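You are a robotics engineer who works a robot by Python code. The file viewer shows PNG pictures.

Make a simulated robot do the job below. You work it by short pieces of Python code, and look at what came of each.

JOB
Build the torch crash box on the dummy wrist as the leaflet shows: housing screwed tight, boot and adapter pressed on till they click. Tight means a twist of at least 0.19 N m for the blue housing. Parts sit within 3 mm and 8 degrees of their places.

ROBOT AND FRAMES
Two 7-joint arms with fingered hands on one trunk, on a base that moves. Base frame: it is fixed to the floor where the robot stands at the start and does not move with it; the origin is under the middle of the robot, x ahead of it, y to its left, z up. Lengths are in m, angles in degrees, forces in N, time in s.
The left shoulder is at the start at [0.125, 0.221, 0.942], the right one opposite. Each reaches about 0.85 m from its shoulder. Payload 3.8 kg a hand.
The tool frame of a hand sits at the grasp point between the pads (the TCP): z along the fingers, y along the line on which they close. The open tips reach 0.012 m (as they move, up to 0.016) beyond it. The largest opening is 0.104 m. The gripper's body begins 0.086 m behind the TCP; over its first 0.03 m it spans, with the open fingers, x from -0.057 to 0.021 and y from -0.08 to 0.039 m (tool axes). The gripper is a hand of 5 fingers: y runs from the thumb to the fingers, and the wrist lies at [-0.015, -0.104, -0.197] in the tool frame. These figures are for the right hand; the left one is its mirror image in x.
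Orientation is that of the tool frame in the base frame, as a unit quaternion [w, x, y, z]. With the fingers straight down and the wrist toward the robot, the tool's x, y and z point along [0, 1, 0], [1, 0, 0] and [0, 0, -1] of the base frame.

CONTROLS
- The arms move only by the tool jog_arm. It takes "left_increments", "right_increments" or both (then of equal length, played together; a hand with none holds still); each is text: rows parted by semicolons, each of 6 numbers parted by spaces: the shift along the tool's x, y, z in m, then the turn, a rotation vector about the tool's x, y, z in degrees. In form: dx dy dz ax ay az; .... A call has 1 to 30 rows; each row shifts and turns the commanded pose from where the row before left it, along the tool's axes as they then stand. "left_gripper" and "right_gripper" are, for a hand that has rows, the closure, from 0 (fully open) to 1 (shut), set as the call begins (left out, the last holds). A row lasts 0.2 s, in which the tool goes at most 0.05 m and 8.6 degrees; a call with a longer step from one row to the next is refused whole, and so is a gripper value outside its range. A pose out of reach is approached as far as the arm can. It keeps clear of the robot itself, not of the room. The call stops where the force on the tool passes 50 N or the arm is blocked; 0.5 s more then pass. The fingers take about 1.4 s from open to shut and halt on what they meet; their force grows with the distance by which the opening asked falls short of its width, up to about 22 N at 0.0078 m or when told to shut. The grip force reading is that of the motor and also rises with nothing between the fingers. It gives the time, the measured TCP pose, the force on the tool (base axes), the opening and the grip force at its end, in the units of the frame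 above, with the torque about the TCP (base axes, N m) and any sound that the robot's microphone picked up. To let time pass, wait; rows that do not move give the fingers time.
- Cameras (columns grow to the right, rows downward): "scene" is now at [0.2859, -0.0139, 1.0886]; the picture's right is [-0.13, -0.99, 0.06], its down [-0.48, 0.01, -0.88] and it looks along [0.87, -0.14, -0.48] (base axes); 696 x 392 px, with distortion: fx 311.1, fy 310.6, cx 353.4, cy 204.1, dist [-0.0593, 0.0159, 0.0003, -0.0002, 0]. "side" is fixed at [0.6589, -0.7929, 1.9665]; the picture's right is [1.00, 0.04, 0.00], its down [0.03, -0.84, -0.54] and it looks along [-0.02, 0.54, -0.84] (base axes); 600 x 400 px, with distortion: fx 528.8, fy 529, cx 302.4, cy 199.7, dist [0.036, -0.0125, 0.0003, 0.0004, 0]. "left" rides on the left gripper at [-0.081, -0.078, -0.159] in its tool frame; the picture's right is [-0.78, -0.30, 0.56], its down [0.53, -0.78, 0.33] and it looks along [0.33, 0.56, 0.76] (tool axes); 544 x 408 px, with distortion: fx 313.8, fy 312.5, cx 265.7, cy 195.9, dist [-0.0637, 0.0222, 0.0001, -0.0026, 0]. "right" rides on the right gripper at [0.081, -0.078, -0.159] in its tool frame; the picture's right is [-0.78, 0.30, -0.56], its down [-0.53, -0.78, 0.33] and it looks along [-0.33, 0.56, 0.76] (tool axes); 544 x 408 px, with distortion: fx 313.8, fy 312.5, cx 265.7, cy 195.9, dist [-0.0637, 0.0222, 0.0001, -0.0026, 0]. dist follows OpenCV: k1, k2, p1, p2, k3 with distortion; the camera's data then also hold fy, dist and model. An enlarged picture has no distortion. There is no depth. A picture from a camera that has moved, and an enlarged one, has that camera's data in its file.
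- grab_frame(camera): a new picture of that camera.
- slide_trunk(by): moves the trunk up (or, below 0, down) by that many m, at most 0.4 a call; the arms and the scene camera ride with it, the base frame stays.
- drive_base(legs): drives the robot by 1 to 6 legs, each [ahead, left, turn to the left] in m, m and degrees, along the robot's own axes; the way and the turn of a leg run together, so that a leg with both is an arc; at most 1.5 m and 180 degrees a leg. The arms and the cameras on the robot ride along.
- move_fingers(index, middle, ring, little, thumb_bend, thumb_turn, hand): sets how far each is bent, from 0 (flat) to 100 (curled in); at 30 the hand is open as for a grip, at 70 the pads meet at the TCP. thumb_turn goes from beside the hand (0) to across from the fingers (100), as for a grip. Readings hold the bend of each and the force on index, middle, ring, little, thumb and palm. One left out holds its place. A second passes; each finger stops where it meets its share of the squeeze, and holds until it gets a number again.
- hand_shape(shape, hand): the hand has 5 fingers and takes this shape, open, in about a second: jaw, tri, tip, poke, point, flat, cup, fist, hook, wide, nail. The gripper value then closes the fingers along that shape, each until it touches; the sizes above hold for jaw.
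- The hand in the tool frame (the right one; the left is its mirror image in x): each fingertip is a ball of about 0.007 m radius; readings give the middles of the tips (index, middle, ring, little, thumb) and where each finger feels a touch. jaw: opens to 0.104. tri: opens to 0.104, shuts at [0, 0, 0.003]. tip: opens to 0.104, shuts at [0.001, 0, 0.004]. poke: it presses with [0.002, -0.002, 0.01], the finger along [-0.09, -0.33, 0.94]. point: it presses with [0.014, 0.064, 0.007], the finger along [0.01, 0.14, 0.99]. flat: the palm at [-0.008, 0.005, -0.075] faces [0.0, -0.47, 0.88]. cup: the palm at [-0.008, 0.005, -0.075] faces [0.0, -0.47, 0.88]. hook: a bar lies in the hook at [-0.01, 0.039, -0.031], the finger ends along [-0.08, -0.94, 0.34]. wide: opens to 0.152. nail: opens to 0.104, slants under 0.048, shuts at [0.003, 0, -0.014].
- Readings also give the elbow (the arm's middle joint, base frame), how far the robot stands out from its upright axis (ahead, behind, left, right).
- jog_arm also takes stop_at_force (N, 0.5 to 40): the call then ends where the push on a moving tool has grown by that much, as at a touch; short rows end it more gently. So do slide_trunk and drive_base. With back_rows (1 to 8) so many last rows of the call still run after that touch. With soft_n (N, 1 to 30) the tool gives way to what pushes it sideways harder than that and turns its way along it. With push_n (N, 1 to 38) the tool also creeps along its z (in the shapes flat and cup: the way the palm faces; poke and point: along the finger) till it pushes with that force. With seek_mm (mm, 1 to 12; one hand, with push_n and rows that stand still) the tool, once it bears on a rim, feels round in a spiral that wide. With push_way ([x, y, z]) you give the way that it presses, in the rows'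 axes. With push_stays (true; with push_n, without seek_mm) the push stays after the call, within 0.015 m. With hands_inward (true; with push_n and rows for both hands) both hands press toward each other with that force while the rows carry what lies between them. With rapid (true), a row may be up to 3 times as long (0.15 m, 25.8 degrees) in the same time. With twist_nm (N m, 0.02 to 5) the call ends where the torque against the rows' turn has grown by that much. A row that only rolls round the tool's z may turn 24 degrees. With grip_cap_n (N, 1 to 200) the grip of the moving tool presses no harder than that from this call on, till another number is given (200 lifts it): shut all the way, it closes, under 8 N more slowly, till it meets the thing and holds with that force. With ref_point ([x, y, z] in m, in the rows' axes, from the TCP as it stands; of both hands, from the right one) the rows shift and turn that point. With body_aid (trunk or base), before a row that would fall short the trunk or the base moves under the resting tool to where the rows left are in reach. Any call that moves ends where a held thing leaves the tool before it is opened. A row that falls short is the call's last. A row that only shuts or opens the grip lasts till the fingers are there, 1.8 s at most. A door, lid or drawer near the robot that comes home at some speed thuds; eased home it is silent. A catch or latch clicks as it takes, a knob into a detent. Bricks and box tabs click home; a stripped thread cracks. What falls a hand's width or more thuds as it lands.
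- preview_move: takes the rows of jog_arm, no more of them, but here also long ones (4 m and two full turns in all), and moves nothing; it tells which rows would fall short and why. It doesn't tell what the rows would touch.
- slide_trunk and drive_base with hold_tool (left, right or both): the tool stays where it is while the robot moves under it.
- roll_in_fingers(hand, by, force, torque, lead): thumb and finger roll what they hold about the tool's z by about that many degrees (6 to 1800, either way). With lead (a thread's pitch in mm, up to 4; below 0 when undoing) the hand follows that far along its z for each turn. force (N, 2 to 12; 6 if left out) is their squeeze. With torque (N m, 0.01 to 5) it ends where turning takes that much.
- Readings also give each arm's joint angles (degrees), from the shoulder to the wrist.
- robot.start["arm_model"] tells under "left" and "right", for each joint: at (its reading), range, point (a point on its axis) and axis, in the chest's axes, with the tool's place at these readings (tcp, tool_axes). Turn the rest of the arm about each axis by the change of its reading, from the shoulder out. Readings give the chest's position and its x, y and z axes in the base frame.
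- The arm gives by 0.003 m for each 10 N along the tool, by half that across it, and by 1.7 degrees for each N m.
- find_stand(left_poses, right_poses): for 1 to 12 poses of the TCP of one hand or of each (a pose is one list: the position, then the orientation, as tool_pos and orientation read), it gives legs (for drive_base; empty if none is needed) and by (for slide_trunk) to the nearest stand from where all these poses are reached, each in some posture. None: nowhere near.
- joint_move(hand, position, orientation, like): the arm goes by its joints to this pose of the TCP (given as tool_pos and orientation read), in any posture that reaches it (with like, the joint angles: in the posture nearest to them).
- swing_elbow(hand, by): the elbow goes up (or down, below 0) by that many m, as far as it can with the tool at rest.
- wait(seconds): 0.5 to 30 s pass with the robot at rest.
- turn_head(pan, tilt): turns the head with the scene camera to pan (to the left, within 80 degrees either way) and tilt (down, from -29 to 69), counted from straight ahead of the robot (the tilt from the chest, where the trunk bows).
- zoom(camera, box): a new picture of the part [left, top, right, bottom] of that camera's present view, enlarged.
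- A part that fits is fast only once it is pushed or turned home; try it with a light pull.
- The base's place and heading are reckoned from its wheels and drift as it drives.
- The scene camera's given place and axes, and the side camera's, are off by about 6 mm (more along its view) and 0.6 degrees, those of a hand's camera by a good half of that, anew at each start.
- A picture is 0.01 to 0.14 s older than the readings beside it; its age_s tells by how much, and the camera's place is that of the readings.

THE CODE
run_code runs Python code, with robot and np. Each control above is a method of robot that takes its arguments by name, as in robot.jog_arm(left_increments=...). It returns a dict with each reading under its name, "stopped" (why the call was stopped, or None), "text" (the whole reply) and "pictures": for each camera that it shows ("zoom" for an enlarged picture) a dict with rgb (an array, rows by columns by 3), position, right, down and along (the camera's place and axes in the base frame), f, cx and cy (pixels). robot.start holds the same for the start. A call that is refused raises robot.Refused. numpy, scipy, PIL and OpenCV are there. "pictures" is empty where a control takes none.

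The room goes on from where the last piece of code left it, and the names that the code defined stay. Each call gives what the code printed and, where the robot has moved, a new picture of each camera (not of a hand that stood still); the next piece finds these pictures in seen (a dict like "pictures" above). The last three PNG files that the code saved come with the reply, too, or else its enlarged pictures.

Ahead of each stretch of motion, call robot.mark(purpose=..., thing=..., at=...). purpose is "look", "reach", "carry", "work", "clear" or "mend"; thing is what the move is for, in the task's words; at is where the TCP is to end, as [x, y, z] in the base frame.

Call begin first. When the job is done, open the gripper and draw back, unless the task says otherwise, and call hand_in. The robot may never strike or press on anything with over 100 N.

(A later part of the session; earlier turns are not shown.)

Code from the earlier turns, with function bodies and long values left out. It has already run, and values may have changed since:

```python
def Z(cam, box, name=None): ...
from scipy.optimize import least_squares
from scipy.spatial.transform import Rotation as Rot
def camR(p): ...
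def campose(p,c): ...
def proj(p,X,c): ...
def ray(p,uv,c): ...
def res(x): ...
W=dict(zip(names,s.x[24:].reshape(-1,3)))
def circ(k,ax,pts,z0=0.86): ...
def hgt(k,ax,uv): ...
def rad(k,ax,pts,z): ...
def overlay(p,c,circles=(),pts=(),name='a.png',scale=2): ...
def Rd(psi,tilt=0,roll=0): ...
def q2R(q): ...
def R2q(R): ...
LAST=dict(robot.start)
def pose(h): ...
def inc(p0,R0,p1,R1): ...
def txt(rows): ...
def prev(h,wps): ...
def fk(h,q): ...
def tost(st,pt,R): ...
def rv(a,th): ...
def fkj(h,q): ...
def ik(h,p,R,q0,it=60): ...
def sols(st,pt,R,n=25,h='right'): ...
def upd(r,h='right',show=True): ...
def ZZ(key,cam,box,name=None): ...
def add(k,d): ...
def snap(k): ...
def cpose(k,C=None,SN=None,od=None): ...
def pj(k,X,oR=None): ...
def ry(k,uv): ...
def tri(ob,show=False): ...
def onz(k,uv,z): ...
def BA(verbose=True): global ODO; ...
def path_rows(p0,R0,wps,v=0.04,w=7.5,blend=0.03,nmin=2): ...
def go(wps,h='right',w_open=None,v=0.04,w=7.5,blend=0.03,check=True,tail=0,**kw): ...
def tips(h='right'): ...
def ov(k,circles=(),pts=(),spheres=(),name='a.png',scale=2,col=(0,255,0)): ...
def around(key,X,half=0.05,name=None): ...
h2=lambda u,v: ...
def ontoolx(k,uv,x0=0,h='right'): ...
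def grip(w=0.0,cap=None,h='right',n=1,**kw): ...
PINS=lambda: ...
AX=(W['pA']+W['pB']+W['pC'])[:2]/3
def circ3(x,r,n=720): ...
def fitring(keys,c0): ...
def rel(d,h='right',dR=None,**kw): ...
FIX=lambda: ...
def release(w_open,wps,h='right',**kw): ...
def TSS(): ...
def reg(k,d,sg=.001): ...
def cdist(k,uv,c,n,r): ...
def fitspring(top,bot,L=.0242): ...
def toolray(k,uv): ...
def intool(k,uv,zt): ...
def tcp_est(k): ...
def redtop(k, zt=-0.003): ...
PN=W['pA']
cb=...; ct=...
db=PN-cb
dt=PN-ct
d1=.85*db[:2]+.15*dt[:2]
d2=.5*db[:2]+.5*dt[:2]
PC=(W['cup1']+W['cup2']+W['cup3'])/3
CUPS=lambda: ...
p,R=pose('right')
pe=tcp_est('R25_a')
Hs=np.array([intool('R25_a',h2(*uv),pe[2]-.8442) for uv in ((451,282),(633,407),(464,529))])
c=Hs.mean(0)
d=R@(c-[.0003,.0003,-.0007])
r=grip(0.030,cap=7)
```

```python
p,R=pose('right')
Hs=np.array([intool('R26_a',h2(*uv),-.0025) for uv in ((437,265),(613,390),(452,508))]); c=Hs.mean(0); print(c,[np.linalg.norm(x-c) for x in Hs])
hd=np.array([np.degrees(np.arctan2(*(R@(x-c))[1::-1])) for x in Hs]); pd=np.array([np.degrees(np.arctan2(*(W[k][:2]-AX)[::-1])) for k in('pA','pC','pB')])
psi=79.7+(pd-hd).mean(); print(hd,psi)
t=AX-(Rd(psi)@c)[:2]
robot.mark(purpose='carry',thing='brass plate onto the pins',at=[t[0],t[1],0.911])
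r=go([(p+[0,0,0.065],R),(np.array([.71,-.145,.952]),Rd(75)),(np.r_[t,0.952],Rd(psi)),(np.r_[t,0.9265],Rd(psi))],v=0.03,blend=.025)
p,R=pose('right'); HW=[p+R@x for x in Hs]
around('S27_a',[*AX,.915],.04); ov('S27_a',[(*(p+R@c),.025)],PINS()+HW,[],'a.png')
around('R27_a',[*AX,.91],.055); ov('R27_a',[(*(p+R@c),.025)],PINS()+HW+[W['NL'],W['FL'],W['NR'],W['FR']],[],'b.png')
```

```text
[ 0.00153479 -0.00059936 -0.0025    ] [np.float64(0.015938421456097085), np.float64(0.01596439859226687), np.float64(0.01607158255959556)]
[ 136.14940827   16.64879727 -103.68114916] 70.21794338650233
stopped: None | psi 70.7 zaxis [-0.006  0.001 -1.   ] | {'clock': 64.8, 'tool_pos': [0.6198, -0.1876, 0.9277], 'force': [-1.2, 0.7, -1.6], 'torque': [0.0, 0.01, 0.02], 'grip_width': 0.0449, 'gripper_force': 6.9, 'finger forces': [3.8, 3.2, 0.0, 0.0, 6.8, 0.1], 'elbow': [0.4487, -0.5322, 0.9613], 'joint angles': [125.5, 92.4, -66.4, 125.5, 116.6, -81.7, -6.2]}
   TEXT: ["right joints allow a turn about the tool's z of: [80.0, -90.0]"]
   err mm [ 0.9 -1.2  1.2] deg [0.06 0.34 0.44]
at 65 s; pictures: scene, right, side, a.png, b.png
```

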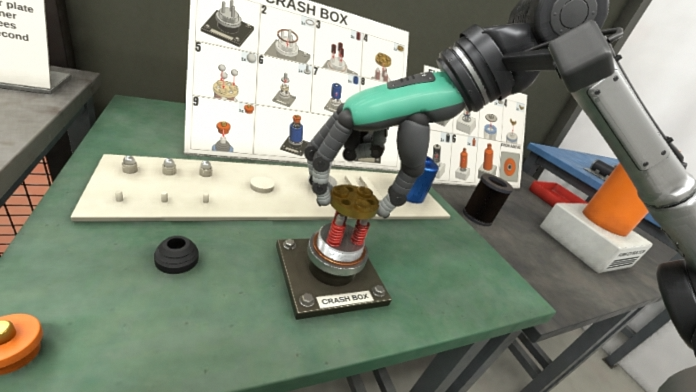

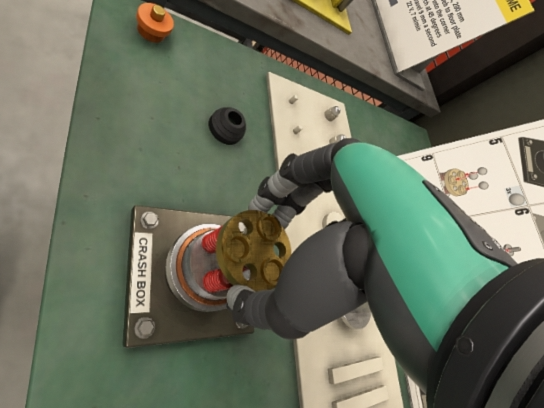

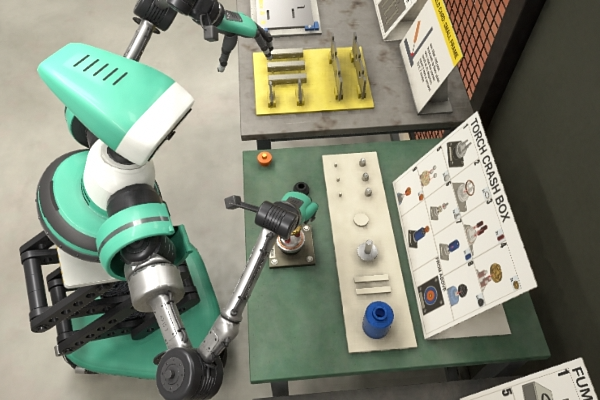

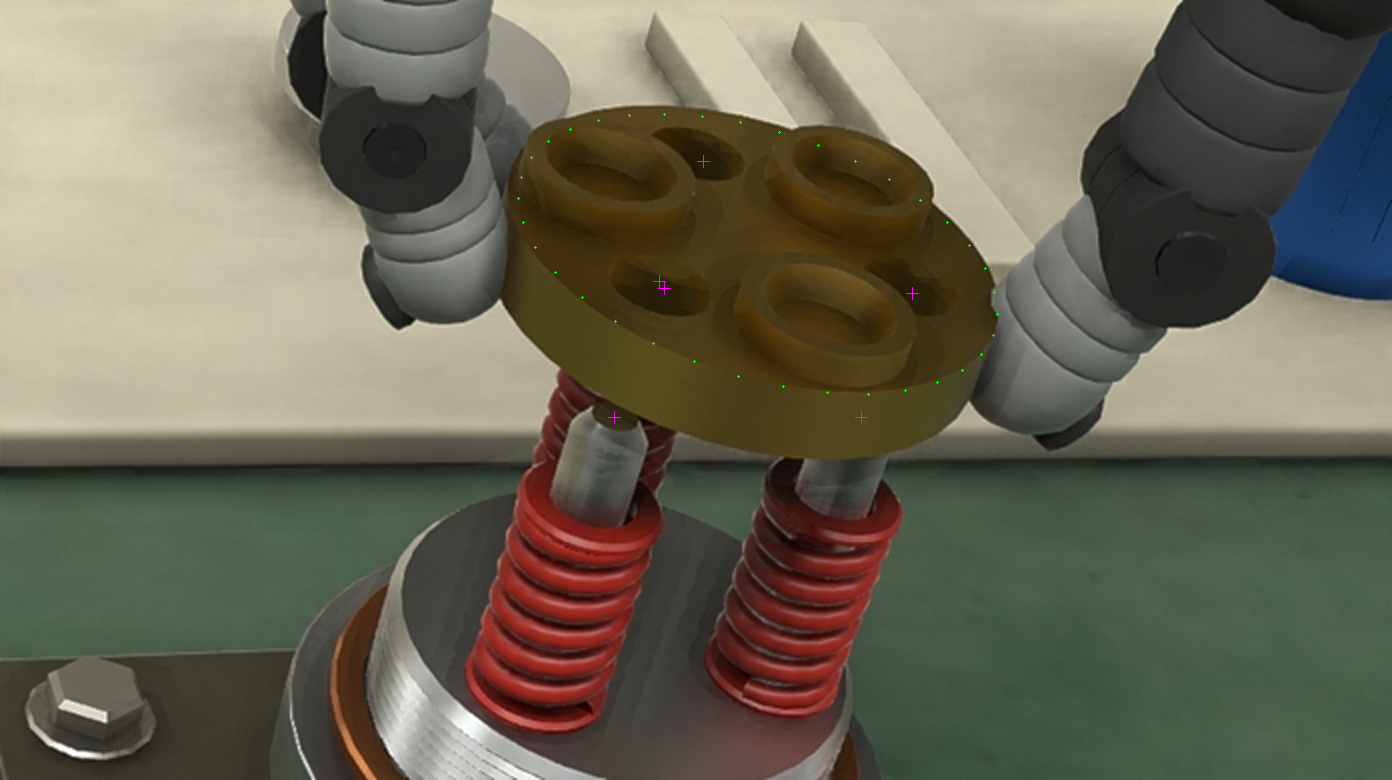

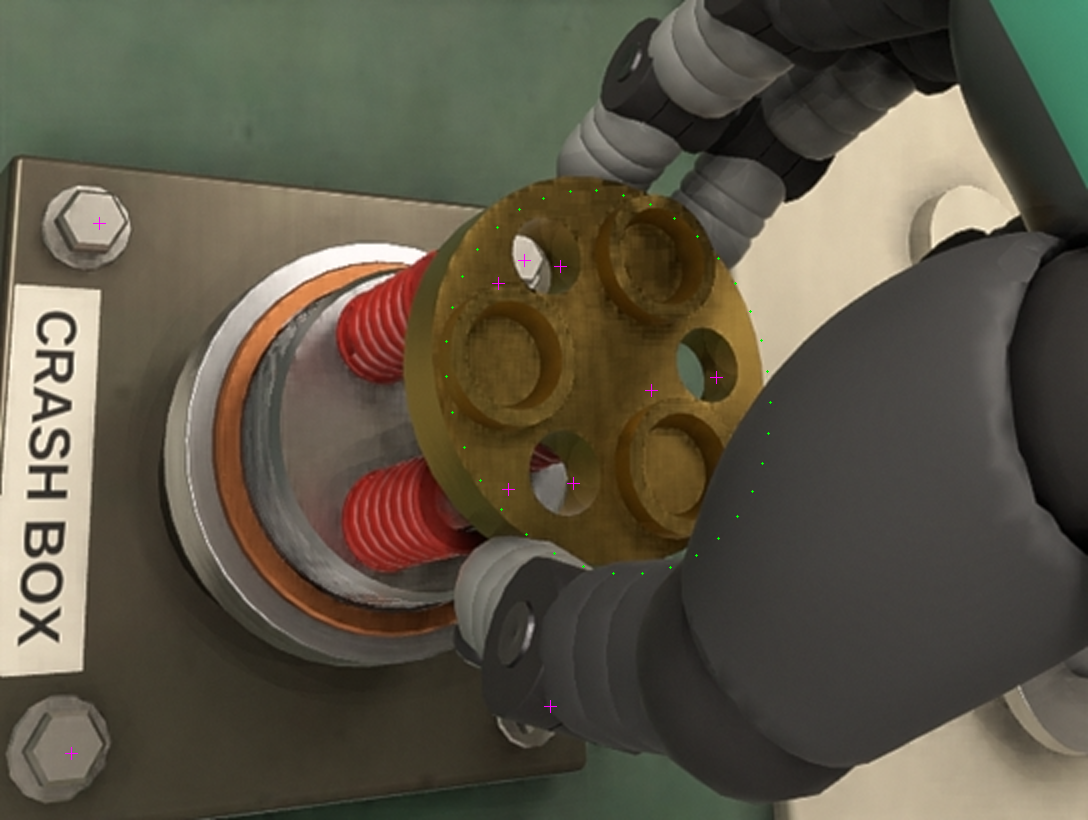

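```python
reg('S27_a',{'pA':h2(615,416),'FL':h2(95,686)},.0004)
reg('R27_a',{'NL':h2(93,219),'NR':h2(63,748)})
def platepts(x):
    Rm=Rot.from_rotvec([x[3],x[4],0]).as_matrix()@rv([0,0,1],x[5]); o={}
    for n,a,z in (('hC',0,0),('hA',120,0),('hB',240,0),('c1',60,.0036),('c2',180,.0036),('c3',300,.0036)):
        o[n]=x[:3]+Rm@[.01603*np.cos(np.radians(a)),.01603*np.sin(np.radians(a)),z]
    return o
def fitplate(ob,c0):
    f=lambda x:np.concatenate([pj(k,platepts(x)[n])-uv for k,d in ob.items() for n,uv in d.items()])
    s=least_squares(f,np.r_[c0,0,0,.12],x_scale=[.001]*3+[.02]*3); print(np.round(s.x[:3],4),np.round(np.degrees(s.x[3:]),1),np.round(s.fun,1)); return s.x
x=fitplate({'S27_a':{'hA':h2(660,285),'hC':h2(697,153),'c1':h2(610,164),'c2':h2(832,303),'c3':h2(857,168)},'R27_a':{'hA':h2(549,255),'hC':h2(707,365),'hB':h2(563,473),'c1':h2(664,256),'c2':h2(513,356)}},p+R@c)
print((AX-x[:2])*1000)
```

```text
reg S27_a [-0.1  0.1 -0. ] [ 0.   0.  -0.1  0. ]
reg R27_a [ 1.1  0.7 -0. ] [-0.5 -0.1  0.6  0.2]
[ 0.6179 -0.187   0.9308] [-0.1 -0.4  8.4] [ 1.   0.9  0.9  0.6  1.8  0.3 -0.4  0.9 -0.6  1.2 -0.3 -0.1  1.2 -0.6
  1.8 -0.7  0.5 -0.7  1.4 -1.5]
[-0.62900582  0.53054246]
at 65 s; pictures: none, as the robot has not moved
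```

```python
p,R=pose('right'); R1=rv([0,0,1],np.radians(-1.4))@R; d=np.array([-.0006,.0005,0])
r=go([(p+d+[0,0,-.003],R1),(p+d+[0,0,-.0185],R1)],v=0.005,blend=.002,stop_at_force=3)
around('S28_a',[*AX,.905],.04); ov('S28_a',[(*AX,.913,.025)],PINS(),[],'a.png')
around('R28_a',[*AX,.91],.045); ov('R28_a',[(*AX,.913,.025)],PINS(),[],'b.png')
```

```text
stopped: None | psi 69.0 zaxis [ 0.  0. -1.] | {'clock': 66.3, 'tool_pos': [0.6196, -0.1878, 0.9096], 'force': [0.2, 0.6, 1.2], 'torque': [0.01, 0.0, -0.02], 'grip_width': 0.045, 'gripper_force': 6.6, 'finger forces': [3.8, 2.7, 0.0, 0.1, 6.5, 0.0], 'elbow': [0.4412, -0.5365, 0.9558], 'joint angles': [124.4, 94.6, -66.9, 128.1, 114.9, -79.3, -5.2]}
   TEXT: ["right joints allow a turn about the tool's z of: [80.0, -120.0]"]
   err mm [ 0.4 -0.7  0.4] deg [-0.07 -0.34 -0.24]
at 66 s; pictures: scene, right, side, a.png, b.png
```

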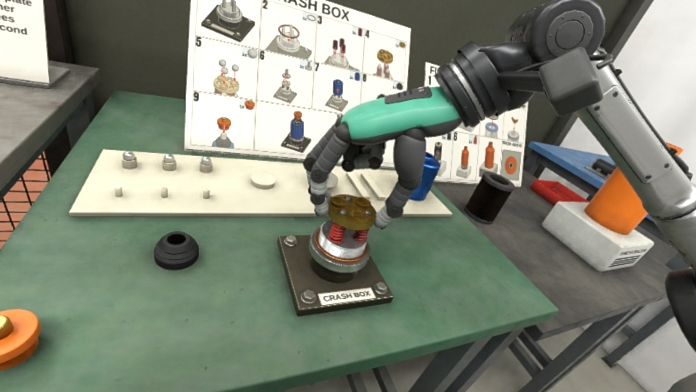

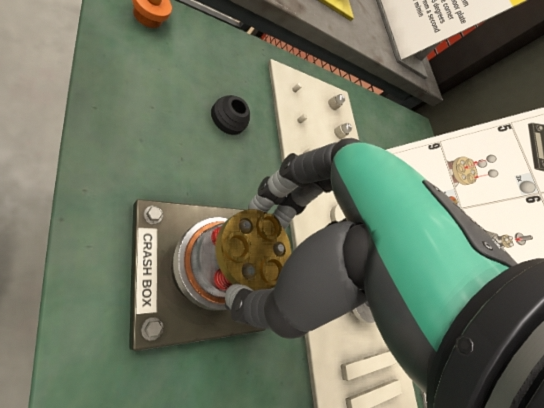

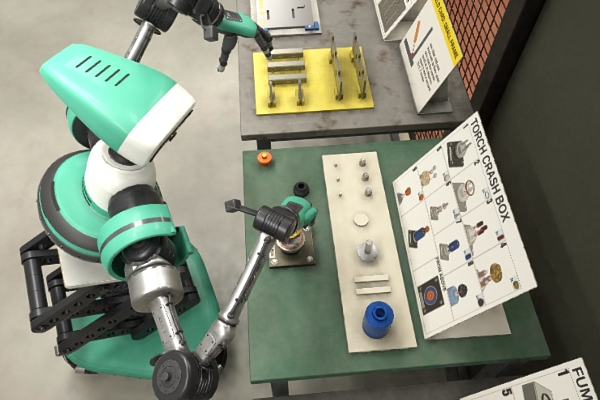

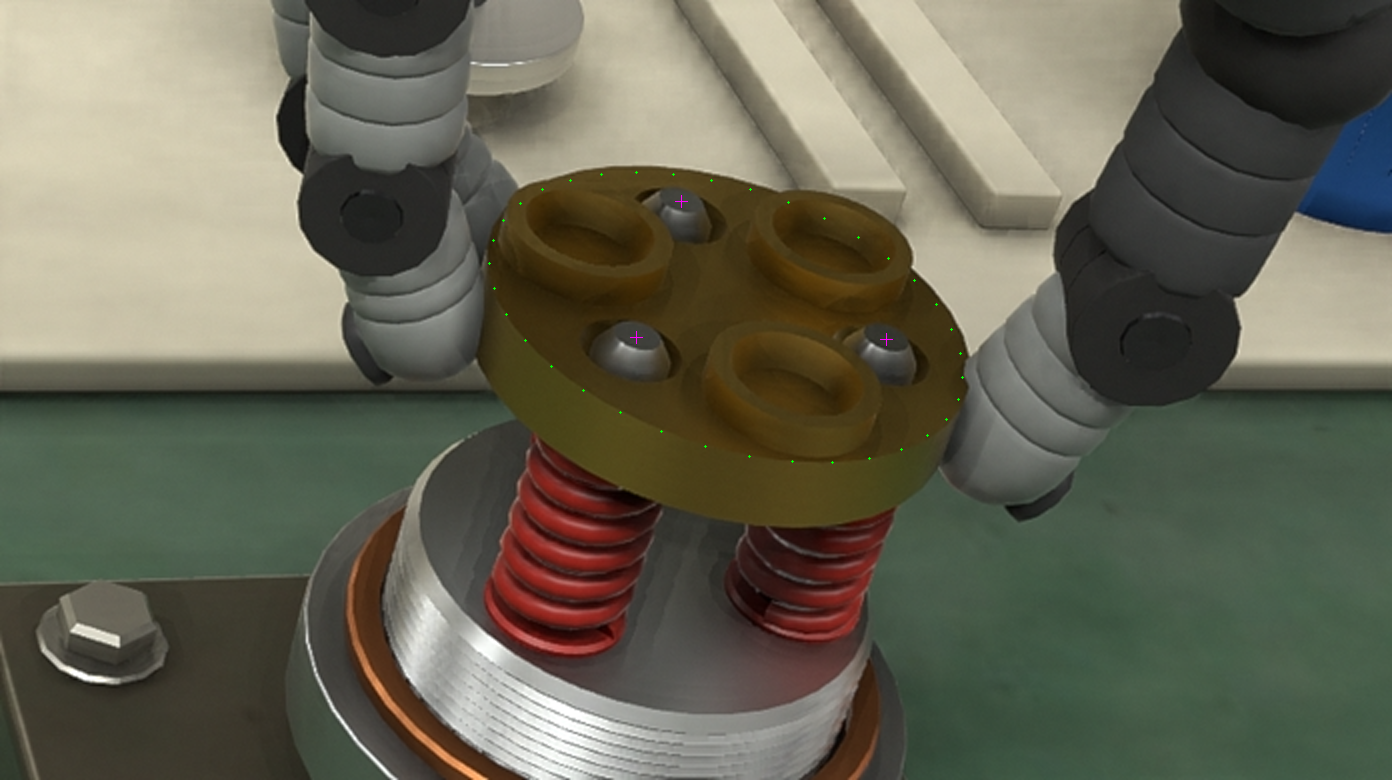

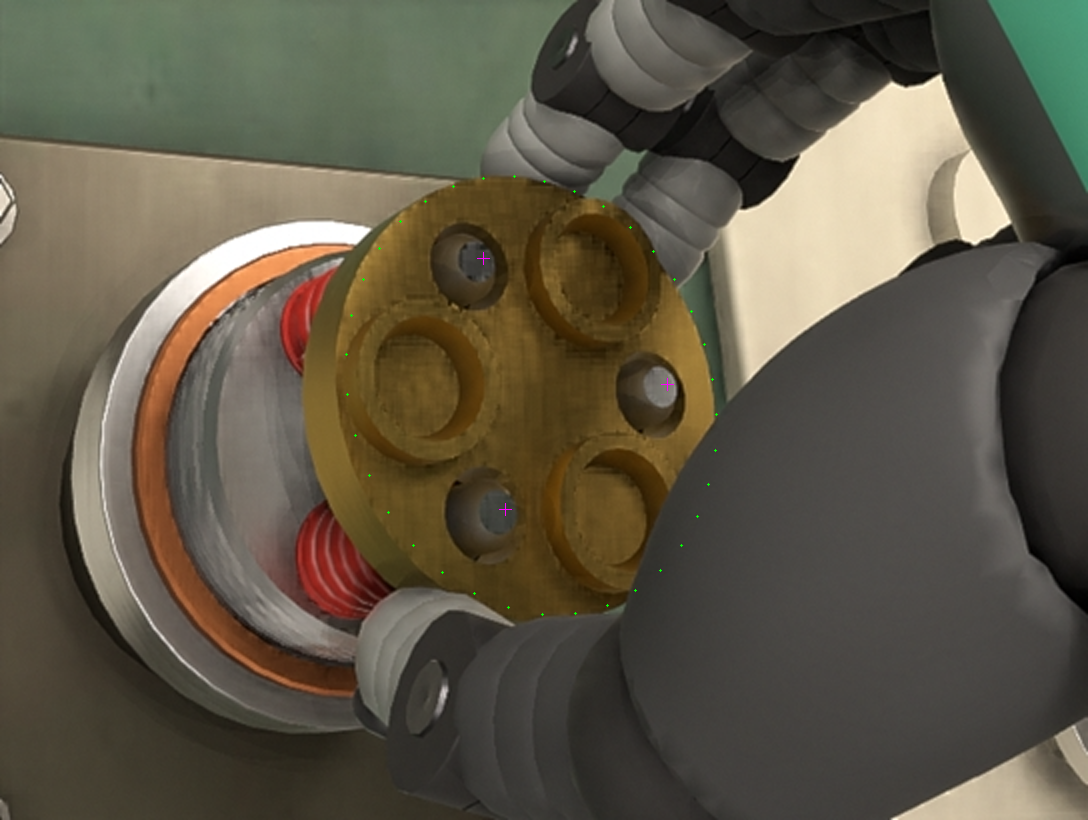

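```python
p,R=pose('right')
robot.mark(purpose='clear',thing='brass plate',at=[p[0],p[1],0.945])
r=release(0.062,[(np.r_[p[:2],0.945],R)],v=0.03)
around('S29_a',[*AX,.905],.035); ov('S29_a',[(*AX,.913,.025)],PINS(),[],'c.png')
B=W['b3'].copy()
robot.mark(purpose='reach',thing='first steel ball',at=[B[0],B[1],0.847])
r=go([(np.r_[B[:2]-[.02,.015],0.935],Rd(70)),(np.r_[B[:2],0.90],Rd(70)),(np.r_[B[:2],0.866],Rd(70))],v=0.035,blend=.025,w_open=0.025)
around('S30_a',B+[0,0,.008],.03); ov('S30_a',[],[B],TSS()+[(*B,.007)],'a.png')
around('R30_a',B,.04); ov('R30_a',[],[B,W['b2']],TSS()+[(*B,.007)],'b.png')
```

```text
stopped: None | psi 69.0 zaxis [ 0.  0. -1.] | {'clock': 68.3, 'tool_pos': [0.6187, -0.1871, 0.944], 'force': [-0.8, 0.6, -0.2], 'torque': [-0.01, 0.01, 0.02], 'grip_width': 0.0631, 'gripper_force': 0.1, 'finger forces': [0.0, 0.1, 0.1, 0.0, 0.0, 0.0], 'elbow': [0.4565, -0.5297, 0.9587], 'joint angles': [126.4, 90.4, -63.0, 124.2, 116.6, -84.7, -2.7]}
   TEXT: ["right joints allow a turn about the tool's z of: [90.0, -90.0]"]
stopped: None | psi 70.2 zaxis [-0.    -0.002 -1.   ] | {'clock': 70.9, 'tool_pos': [0.8089, -0.0281, 0.865], 'force': [0.4, -0.2, 0.0], 'torque': [-0.04, 0.01, 0.04], 'grip_width': 0.0245, 'gripper_force': 0.0, 'finger forces': [0.1, 0.0, 0.0, 0.0, 0.1, 0.1], 'elbow': [0.5883, -0.3772, 0.9695], 'joint angles': [119.5, 51.3, -78.5, 81.8, 100.4, -70.3, -14.5]}
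   TEXT: ["right joints allow a turn about the tool's z of: [160.0, -60.0]"]
   err mm [-0.6 -1.6 -1. ] deg [-0.11  0.02  0.19]
at 71 s; pictures: scene, right, side, c.png, a.png, b.png
```

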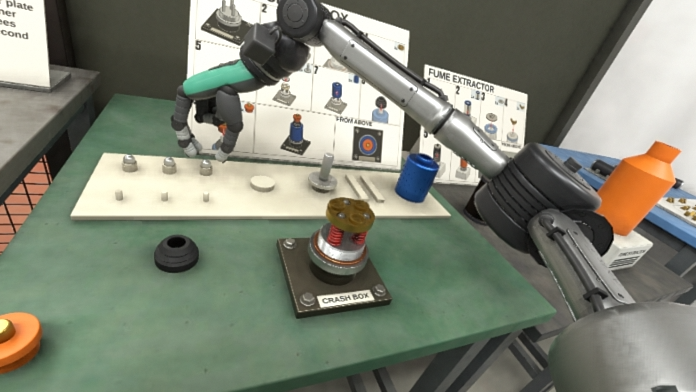

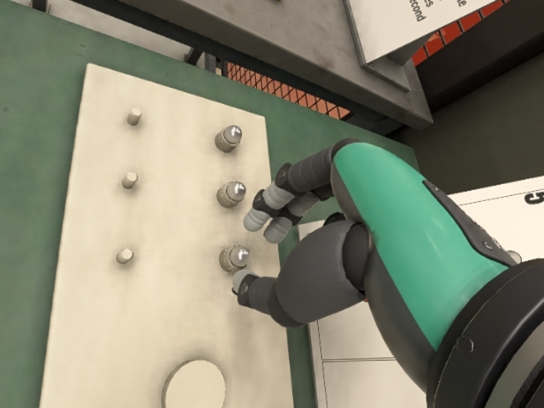

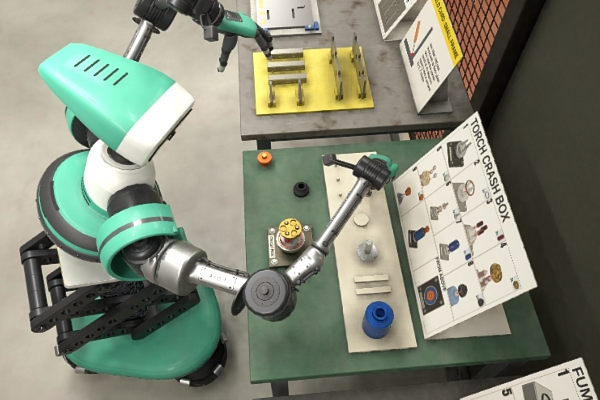

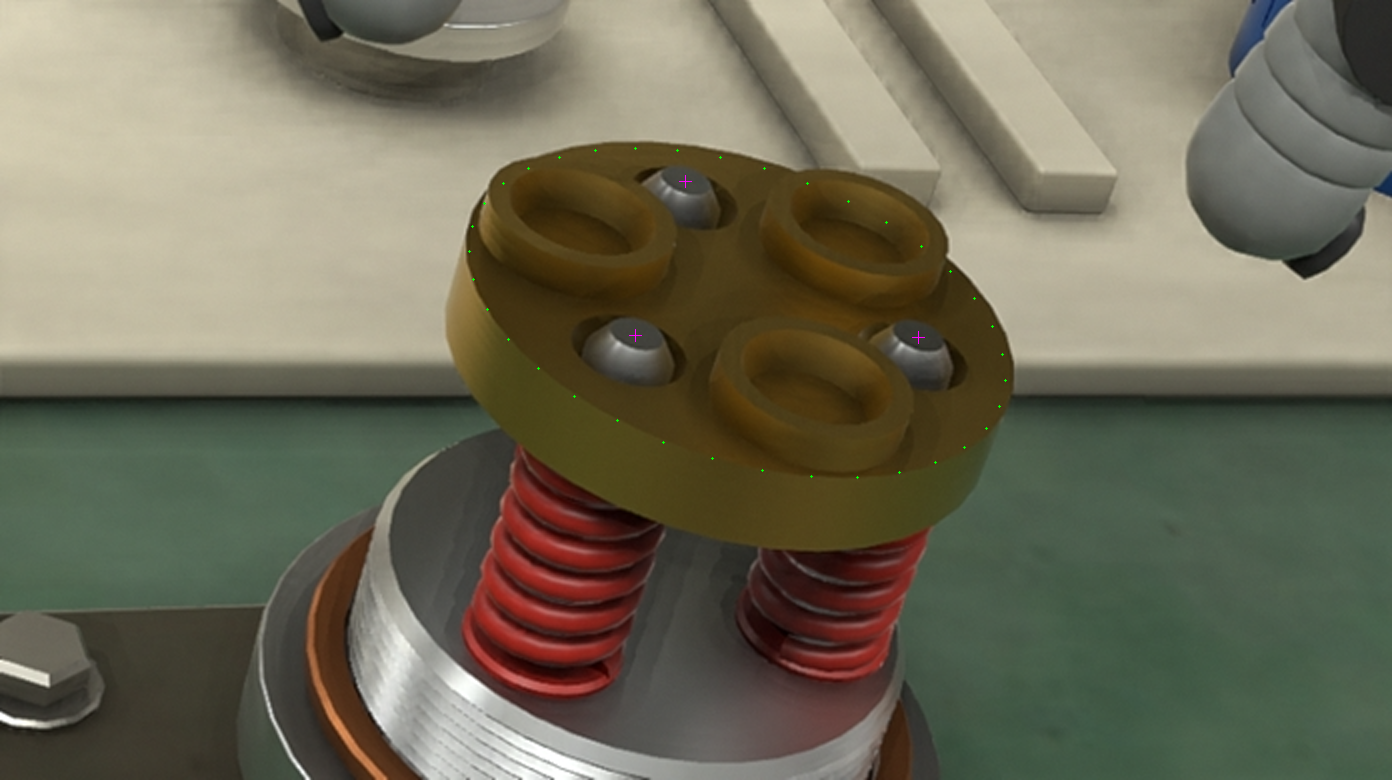

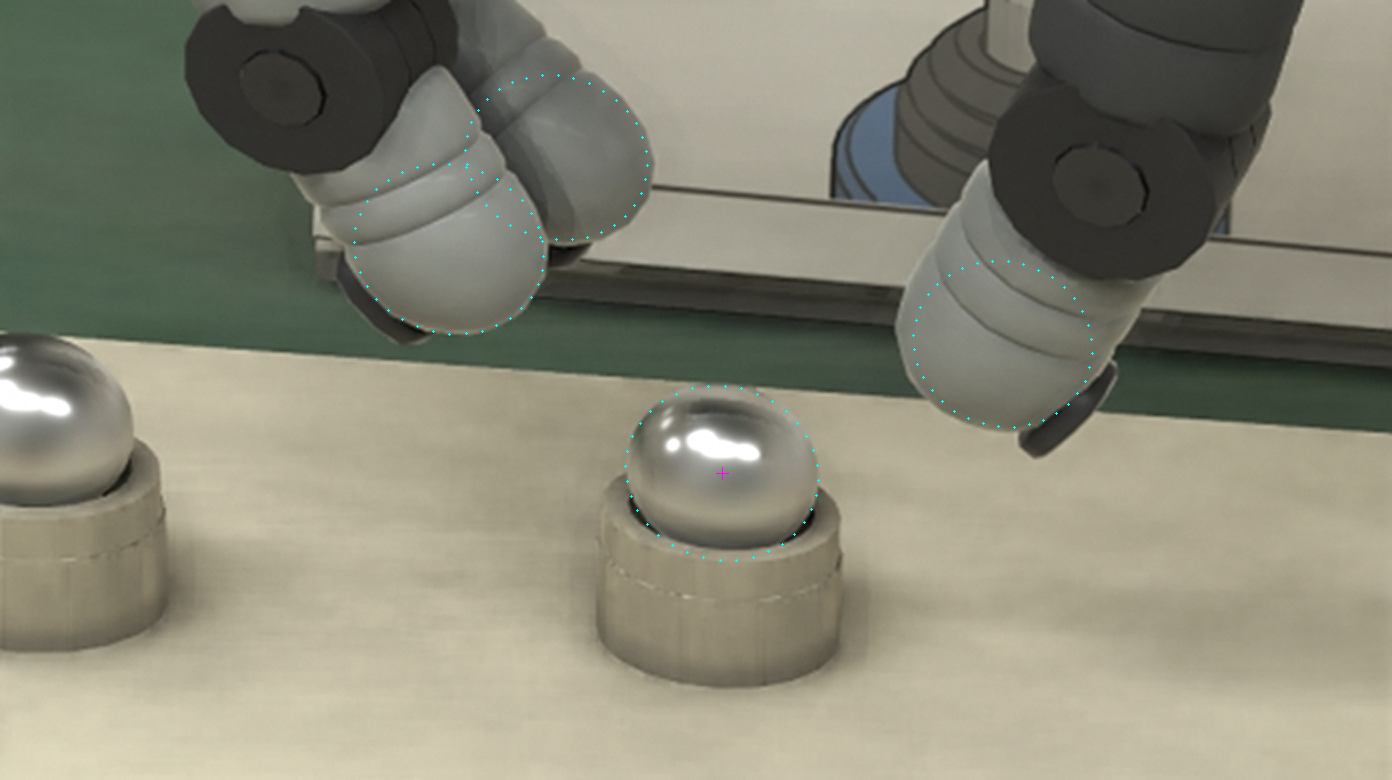

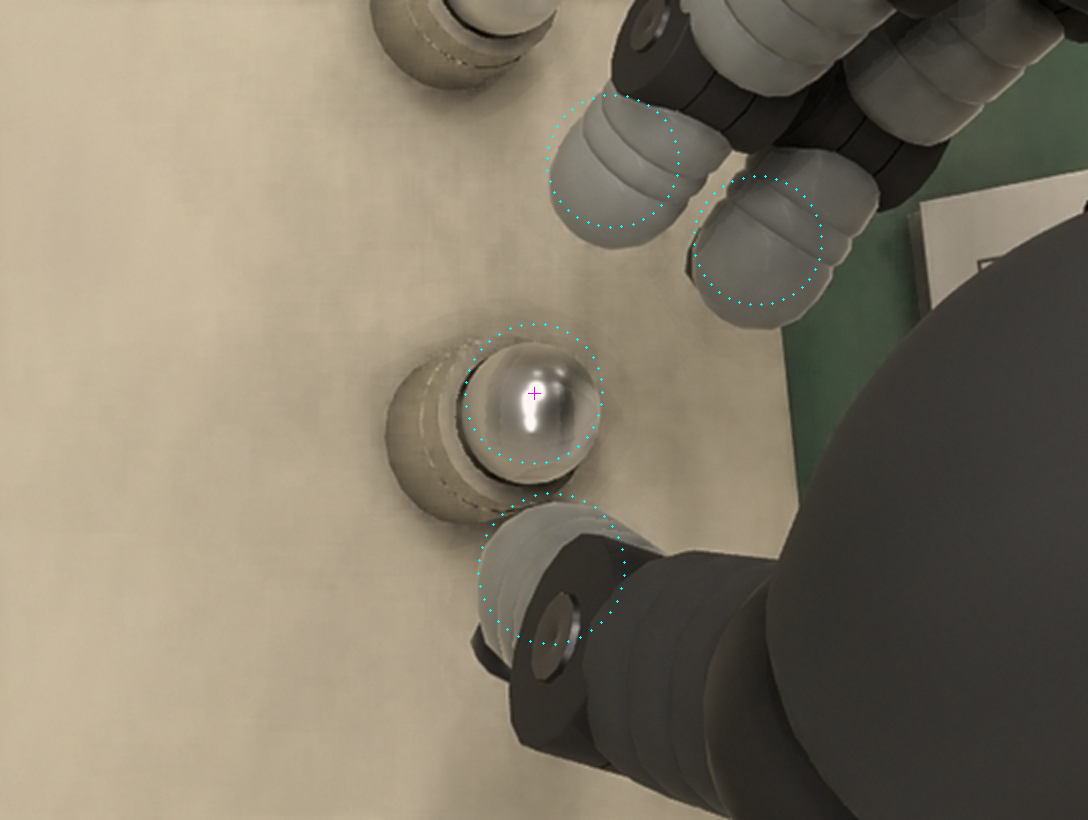

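```python
reg('S29_a',{'pA':h2(635,334),'pB':h2(918,335),'pC':h2(685,180)},.0004)
def onzs(k,l,z): return [onz(k,h2(*uv),z) for uv in l]
CU=onzs('S29_a',((579,212),(815,375),(858,220)),.9168); print(np.round(CU,4),[np.linalg.norm(x[:2]-AX) for x in CU],np.mean(CU,0)[:2]-AX)
p,R=pose('right'); pe=tcp_est('R30_a')
Xt=intool('R30_a',h2(534,412),pe[2]-B[2]); print(pe,Xt)
d=R@(Xt-[.0003,.0004,.0048]); print(d)
r=rel([[d[0],d[1],-.005],d],v=0.008,blend=.003,stop_at_force=3)
assert r['stopped'] is None
r=grip(0.0,cap=4)
print(LAST['right_fingertips'])
around('S31_a',B,.025); ov('S31_a',[],[B],[(*B,.007)],'a.png')
around('R31_a',B,.035); ov('R31_a',[],[B],[],'b.png')
```

```text
reg S29_a [0.  0.1 0. ] [ 0.  -0.3 -0.2  0.4  0.2 -0. ]
[[ 0.6236 -0.1716  0.9168]
 [ 0.6015 -0.1882  0.9168]
 [ 0.6269 -0.1996  0.9168]] [np.float64(0.01616790605558109), np.float64(0.015863103461110716), np.float64(0.016357596269242554)] [ 9.50958549e-05 -3.13606506e-05]
[ 0.8093127  -0.02866944  0.86563626] [0.00028577 0.00019183 0.02278341]
[-6.33526120e-05 -2.36109860e-04 -1.79829595e-02]
stopped: None | psi 70.2 zaxis [-0.    -0.002 -1.   ] | {'clock': 72.1, 'tool_pos': [0.8131, -0.0274, 0.8484], 'force': [0.4, -0.1, 0.8], 'torque': [0.01, 0.01, -0.02], 'grip_width': 0.0245, 'gripper_force': 0.0, 'finger forces': [0.1, 0.1, 0.0, 0.0, 0.0, 0.0], 'elbow': [0.5888, -0.379, 0.9643], 'joint angles': [117.7, 51.6, -78.7, 82.4, 99.7, -68.5, -14.7]}
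   TEXT: ["right joints allow a turn about the tool's z of: [160.0, -70.0]"]
   err mm [4.3 0.9 1.4] deg [0. 0. 0.]
stopped: None | psi 70.2 zaxis [ 0.  0. -1.] | {'clock': 73.4, 'tool_pos': [0.8132, -0.0273, 0.8488], 'force': [0.4, 0.4, -0.2], 'torque': [-0.03, 0.01, 0.03], 'grip_width': 0.0077, 'gripper_force': 2.9, 'finger forces': [1.7, 1.1, 0.1, 0.1, 2.0, 0.0], 'elbow': [0.5883, -0.3772, 0.9662], 'joint angles': [117.7, 51.5, -78.7, 82.3, 99.7, -68.5, -14.7]}
   TEXT: ["right joints allow a turn about the tool's z of: [160.0, -70.0]"]
[[0.0084, 0.0083, 0.004], [-0.009, 0.0069, 0.0038], [-0.0255, -0.0068, -0.0548], [-0.0366, -0.0081, -0.0621], [0.0006, -0.0139, 0.0026]]
at 73 s; pictures: scene, right, side, a.png, b.png
```

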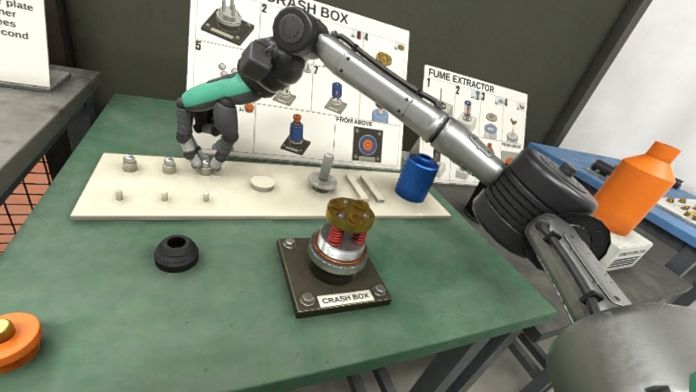

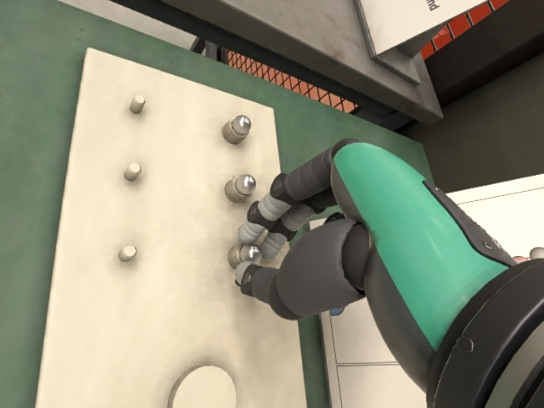

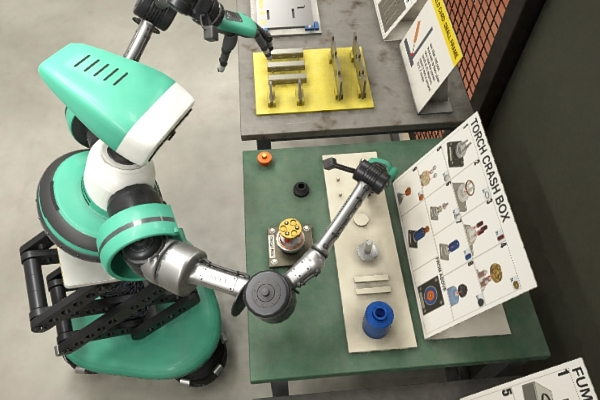

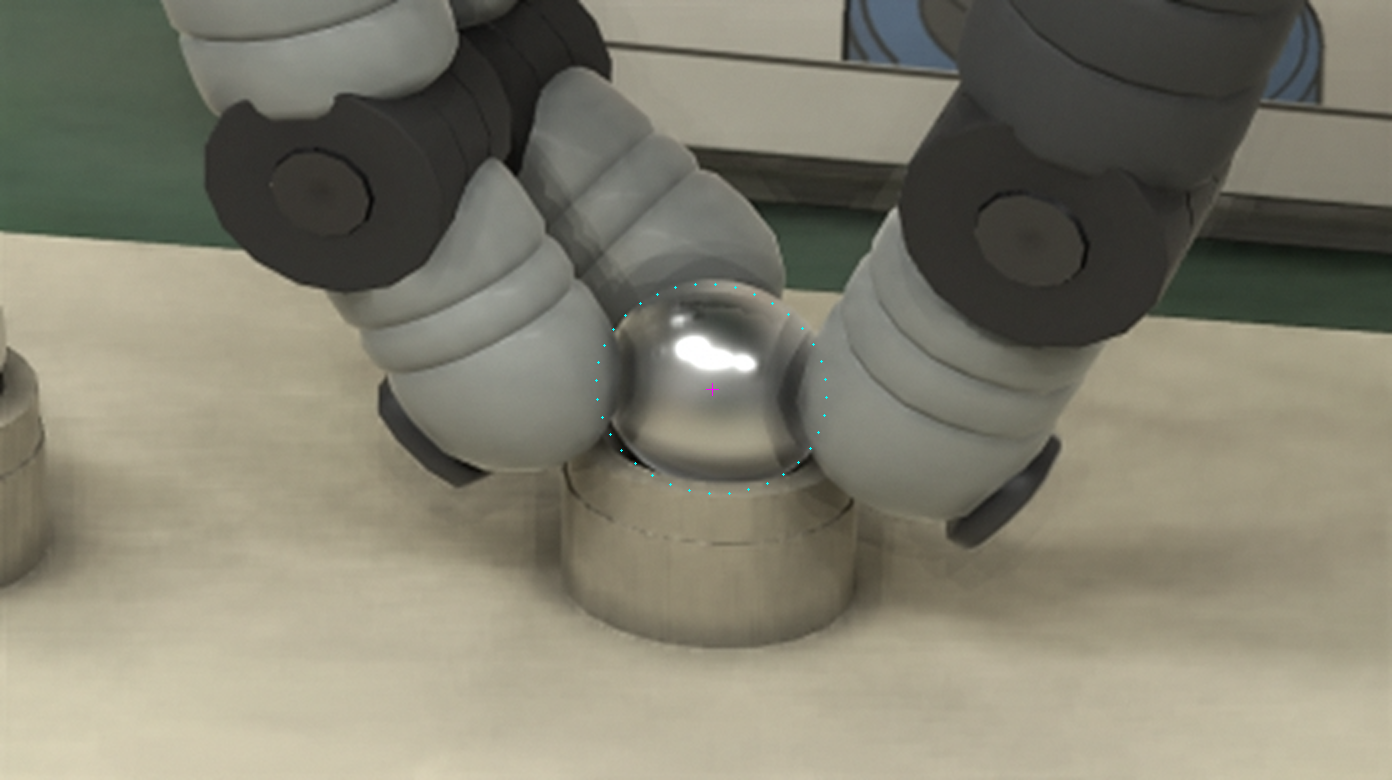

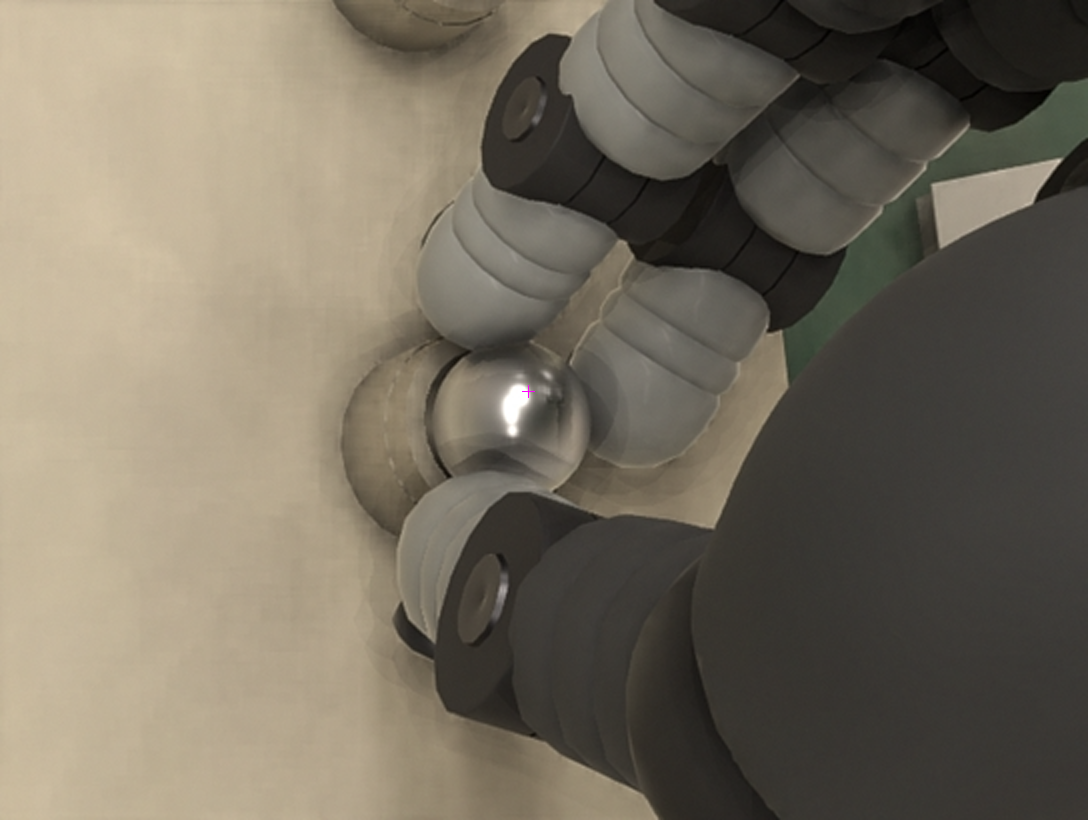

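```python
CUP=CU[2]
robot.mark(purpose='carry',thing='first steel ball into its cup',at=[CUP[0],CUP[1],0.928])
r=rel([[0,0,.010]],v=0.008,tail=1)
print(LAST['right_fingertips'])
around('S32_a',B+[0,0,.008],.025); ov('S32_a',[],[B+[0,0,.01]],[],'a.png')
around('R32_a',B+[0,0,.01],.035); ov('R32_a',[],[],[],'b.png')
```

```text
stopped: None | psi 70.2 zaxis [ 0.  0. -1.] | {'clock': 74.5, 'tool_pos': [0.8105, -0.0271, 0.8578], 'force': [-0.7, -0.4, -0.2], 'torque': [-0.02, 0.01, 0.01], 'grip_width': 0.0062, 'gripper_force': 3.1, 'finger forces': [1.8, 1.4, 0.0, 0.1, 2.6, 0.1], 'elbow': [0.5878, -0.3746, 0.9653], 'joint angles': [118.4, 51.4, -78.1, 82.2, 99.8, -69.7, -14.3]}
   TEXT: ["right joints allow a turn about the tool's z of: [160.0, -60.0]"]
   err mm [-2.7  0.2 -1. ] deg [0. 0. 0.]
[[0.0084, 0.0083, 0.004], [-0.009, 0.0069, 0.0038], [-0.0247, -0.0059, -0.0604], [-0.0364, -0.007, -0.0667], [0.0006, -0.0139, 0.0026]]
at 74 s; pictures: scene, right, side, a.png, b.png
```

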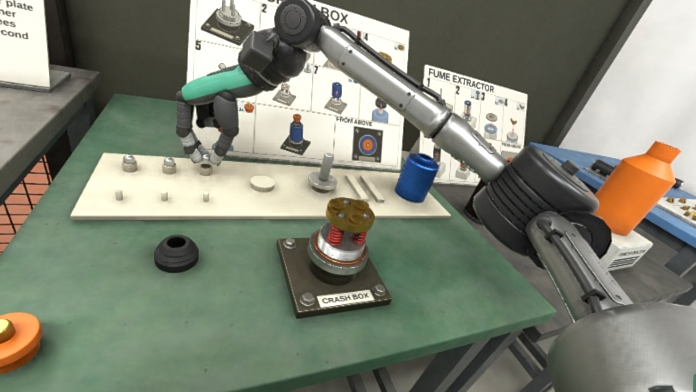

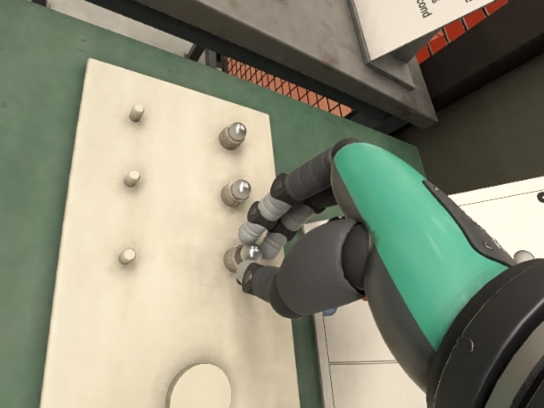

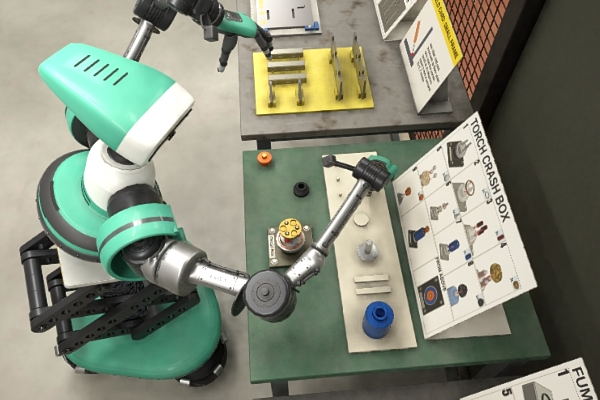

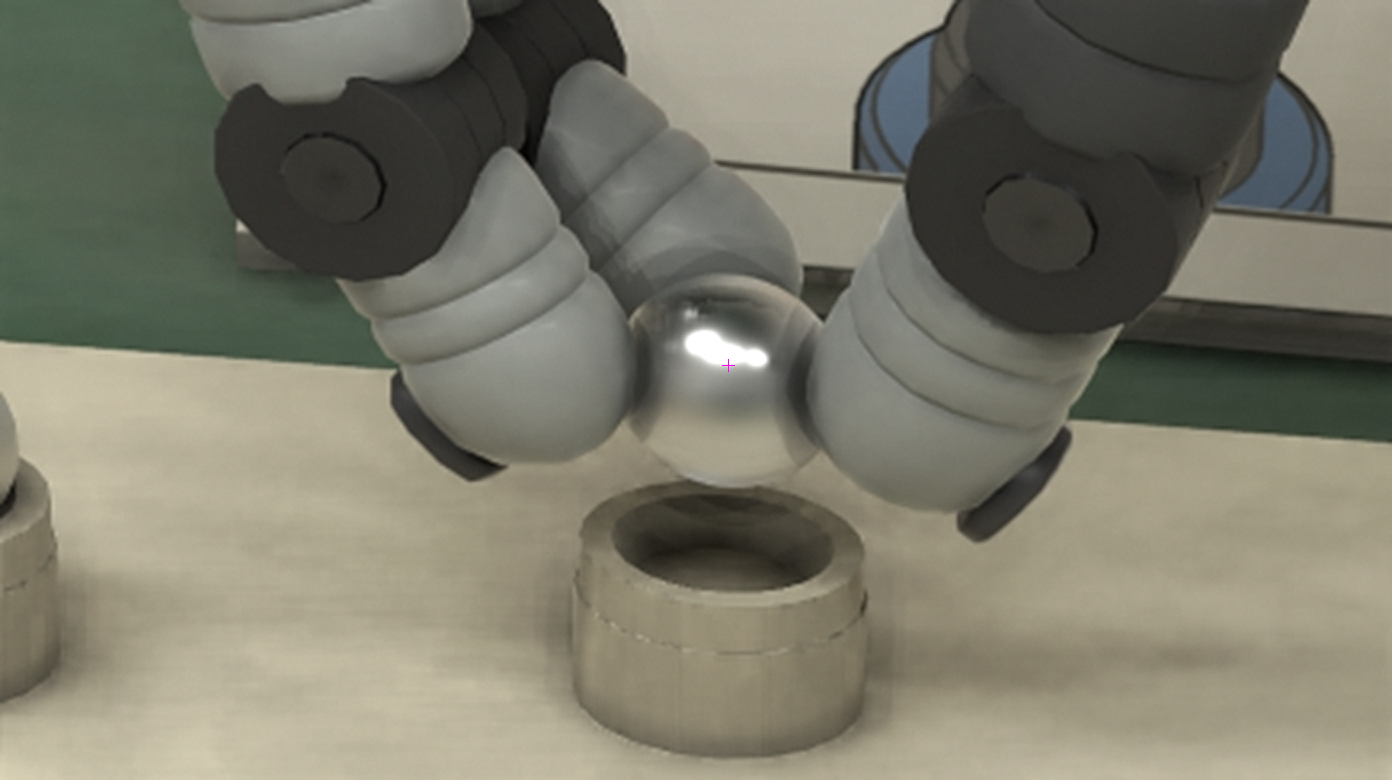

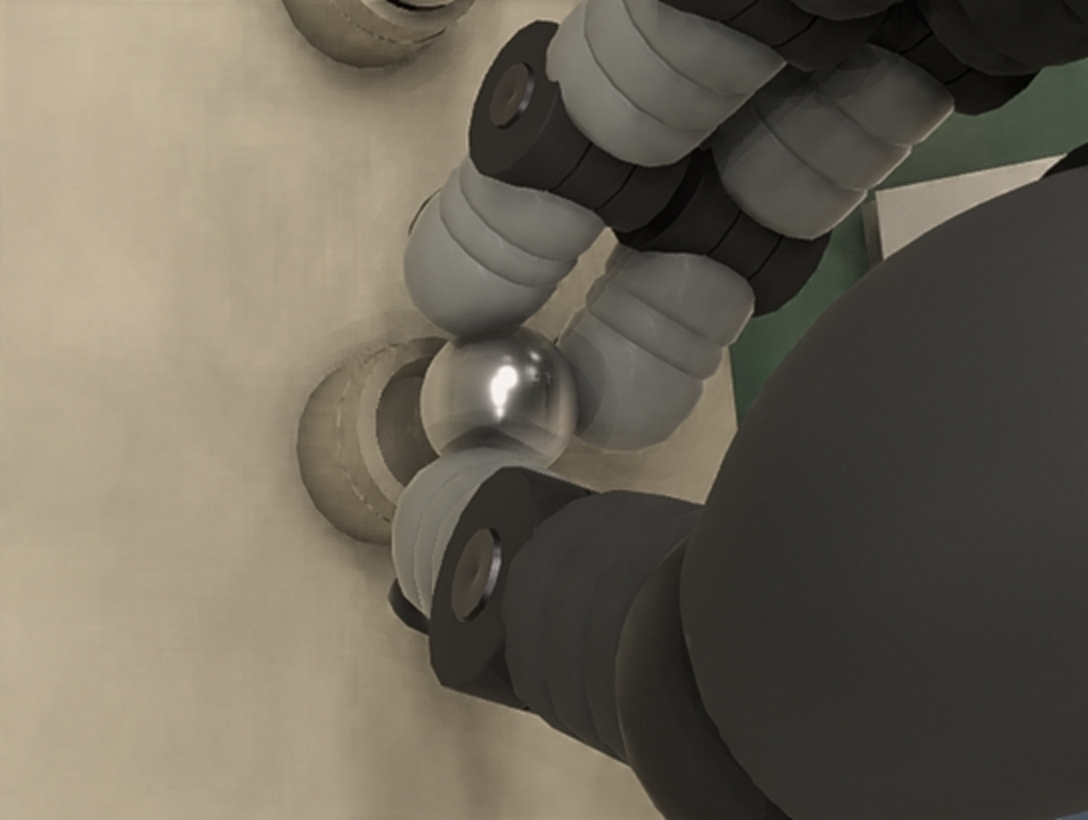

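```python
BT=intool('R32_a',h2(500,404),.0058); print(BT)
p,R=pose('right'); t=CUP[:2]-(Rd(70)@BT)[:2]
r=go([(p+[0,0,0.045],R),(np.array([.70,-.125,.955]),Rd(70)),(np.r_[t,0.957],Rd(70)),(np.r_[t,0.9375],Rd(70))],v=0.032,blend=.025)
def look_ball(n):
    p,R=pose('right'); b=p+R@BT
    around(f'S{n}_a',CUP+[0,0,.004],.03); ov(f'S{n}_a',[(*CUP,.0086)],PINS()+CU,[(*b,.007)],'a.png')
    around(f'R{n}_a',[*AX,.92],.04); ov(f'R{n}_a',[(*CUP,.0086)],PINS()+CU,[(*b,.007)],'b.png')
look_ball(33)
```

```text
[ 0.00133103 -0.00237623  0.0058    ]
stopped: None | psi 70.2 zaxis [ 0.  0. -1.] | {'clock': 77.3, 'tool_pos': [0.6302, -0.1987, 0.9375], 'force': [1.0, 0.4, 0.9], 'torque': [-0.03, 0.01, 0.02], 'grip_width': 0.0061, 'gripper_force': 3.1, 'finger forces': [1.9, 1.5, 0.0, 0.0, 2.7, 0.0], 'elbow': [0.4538, -0.5345, 0.956], 'joint angles': [129.0, 91.9, -67.6, 122.5, 117.0, -84.2, -7.3]}
   TEXT: ["right joints allow a turn about the tool's z of: [80.0, -80.0]"]
   err mm [ 1.2 -0.8  0. ] deg [0.   0.   0.19]
at 77 s; pictures: scene, right, side, a.png, b.png
```

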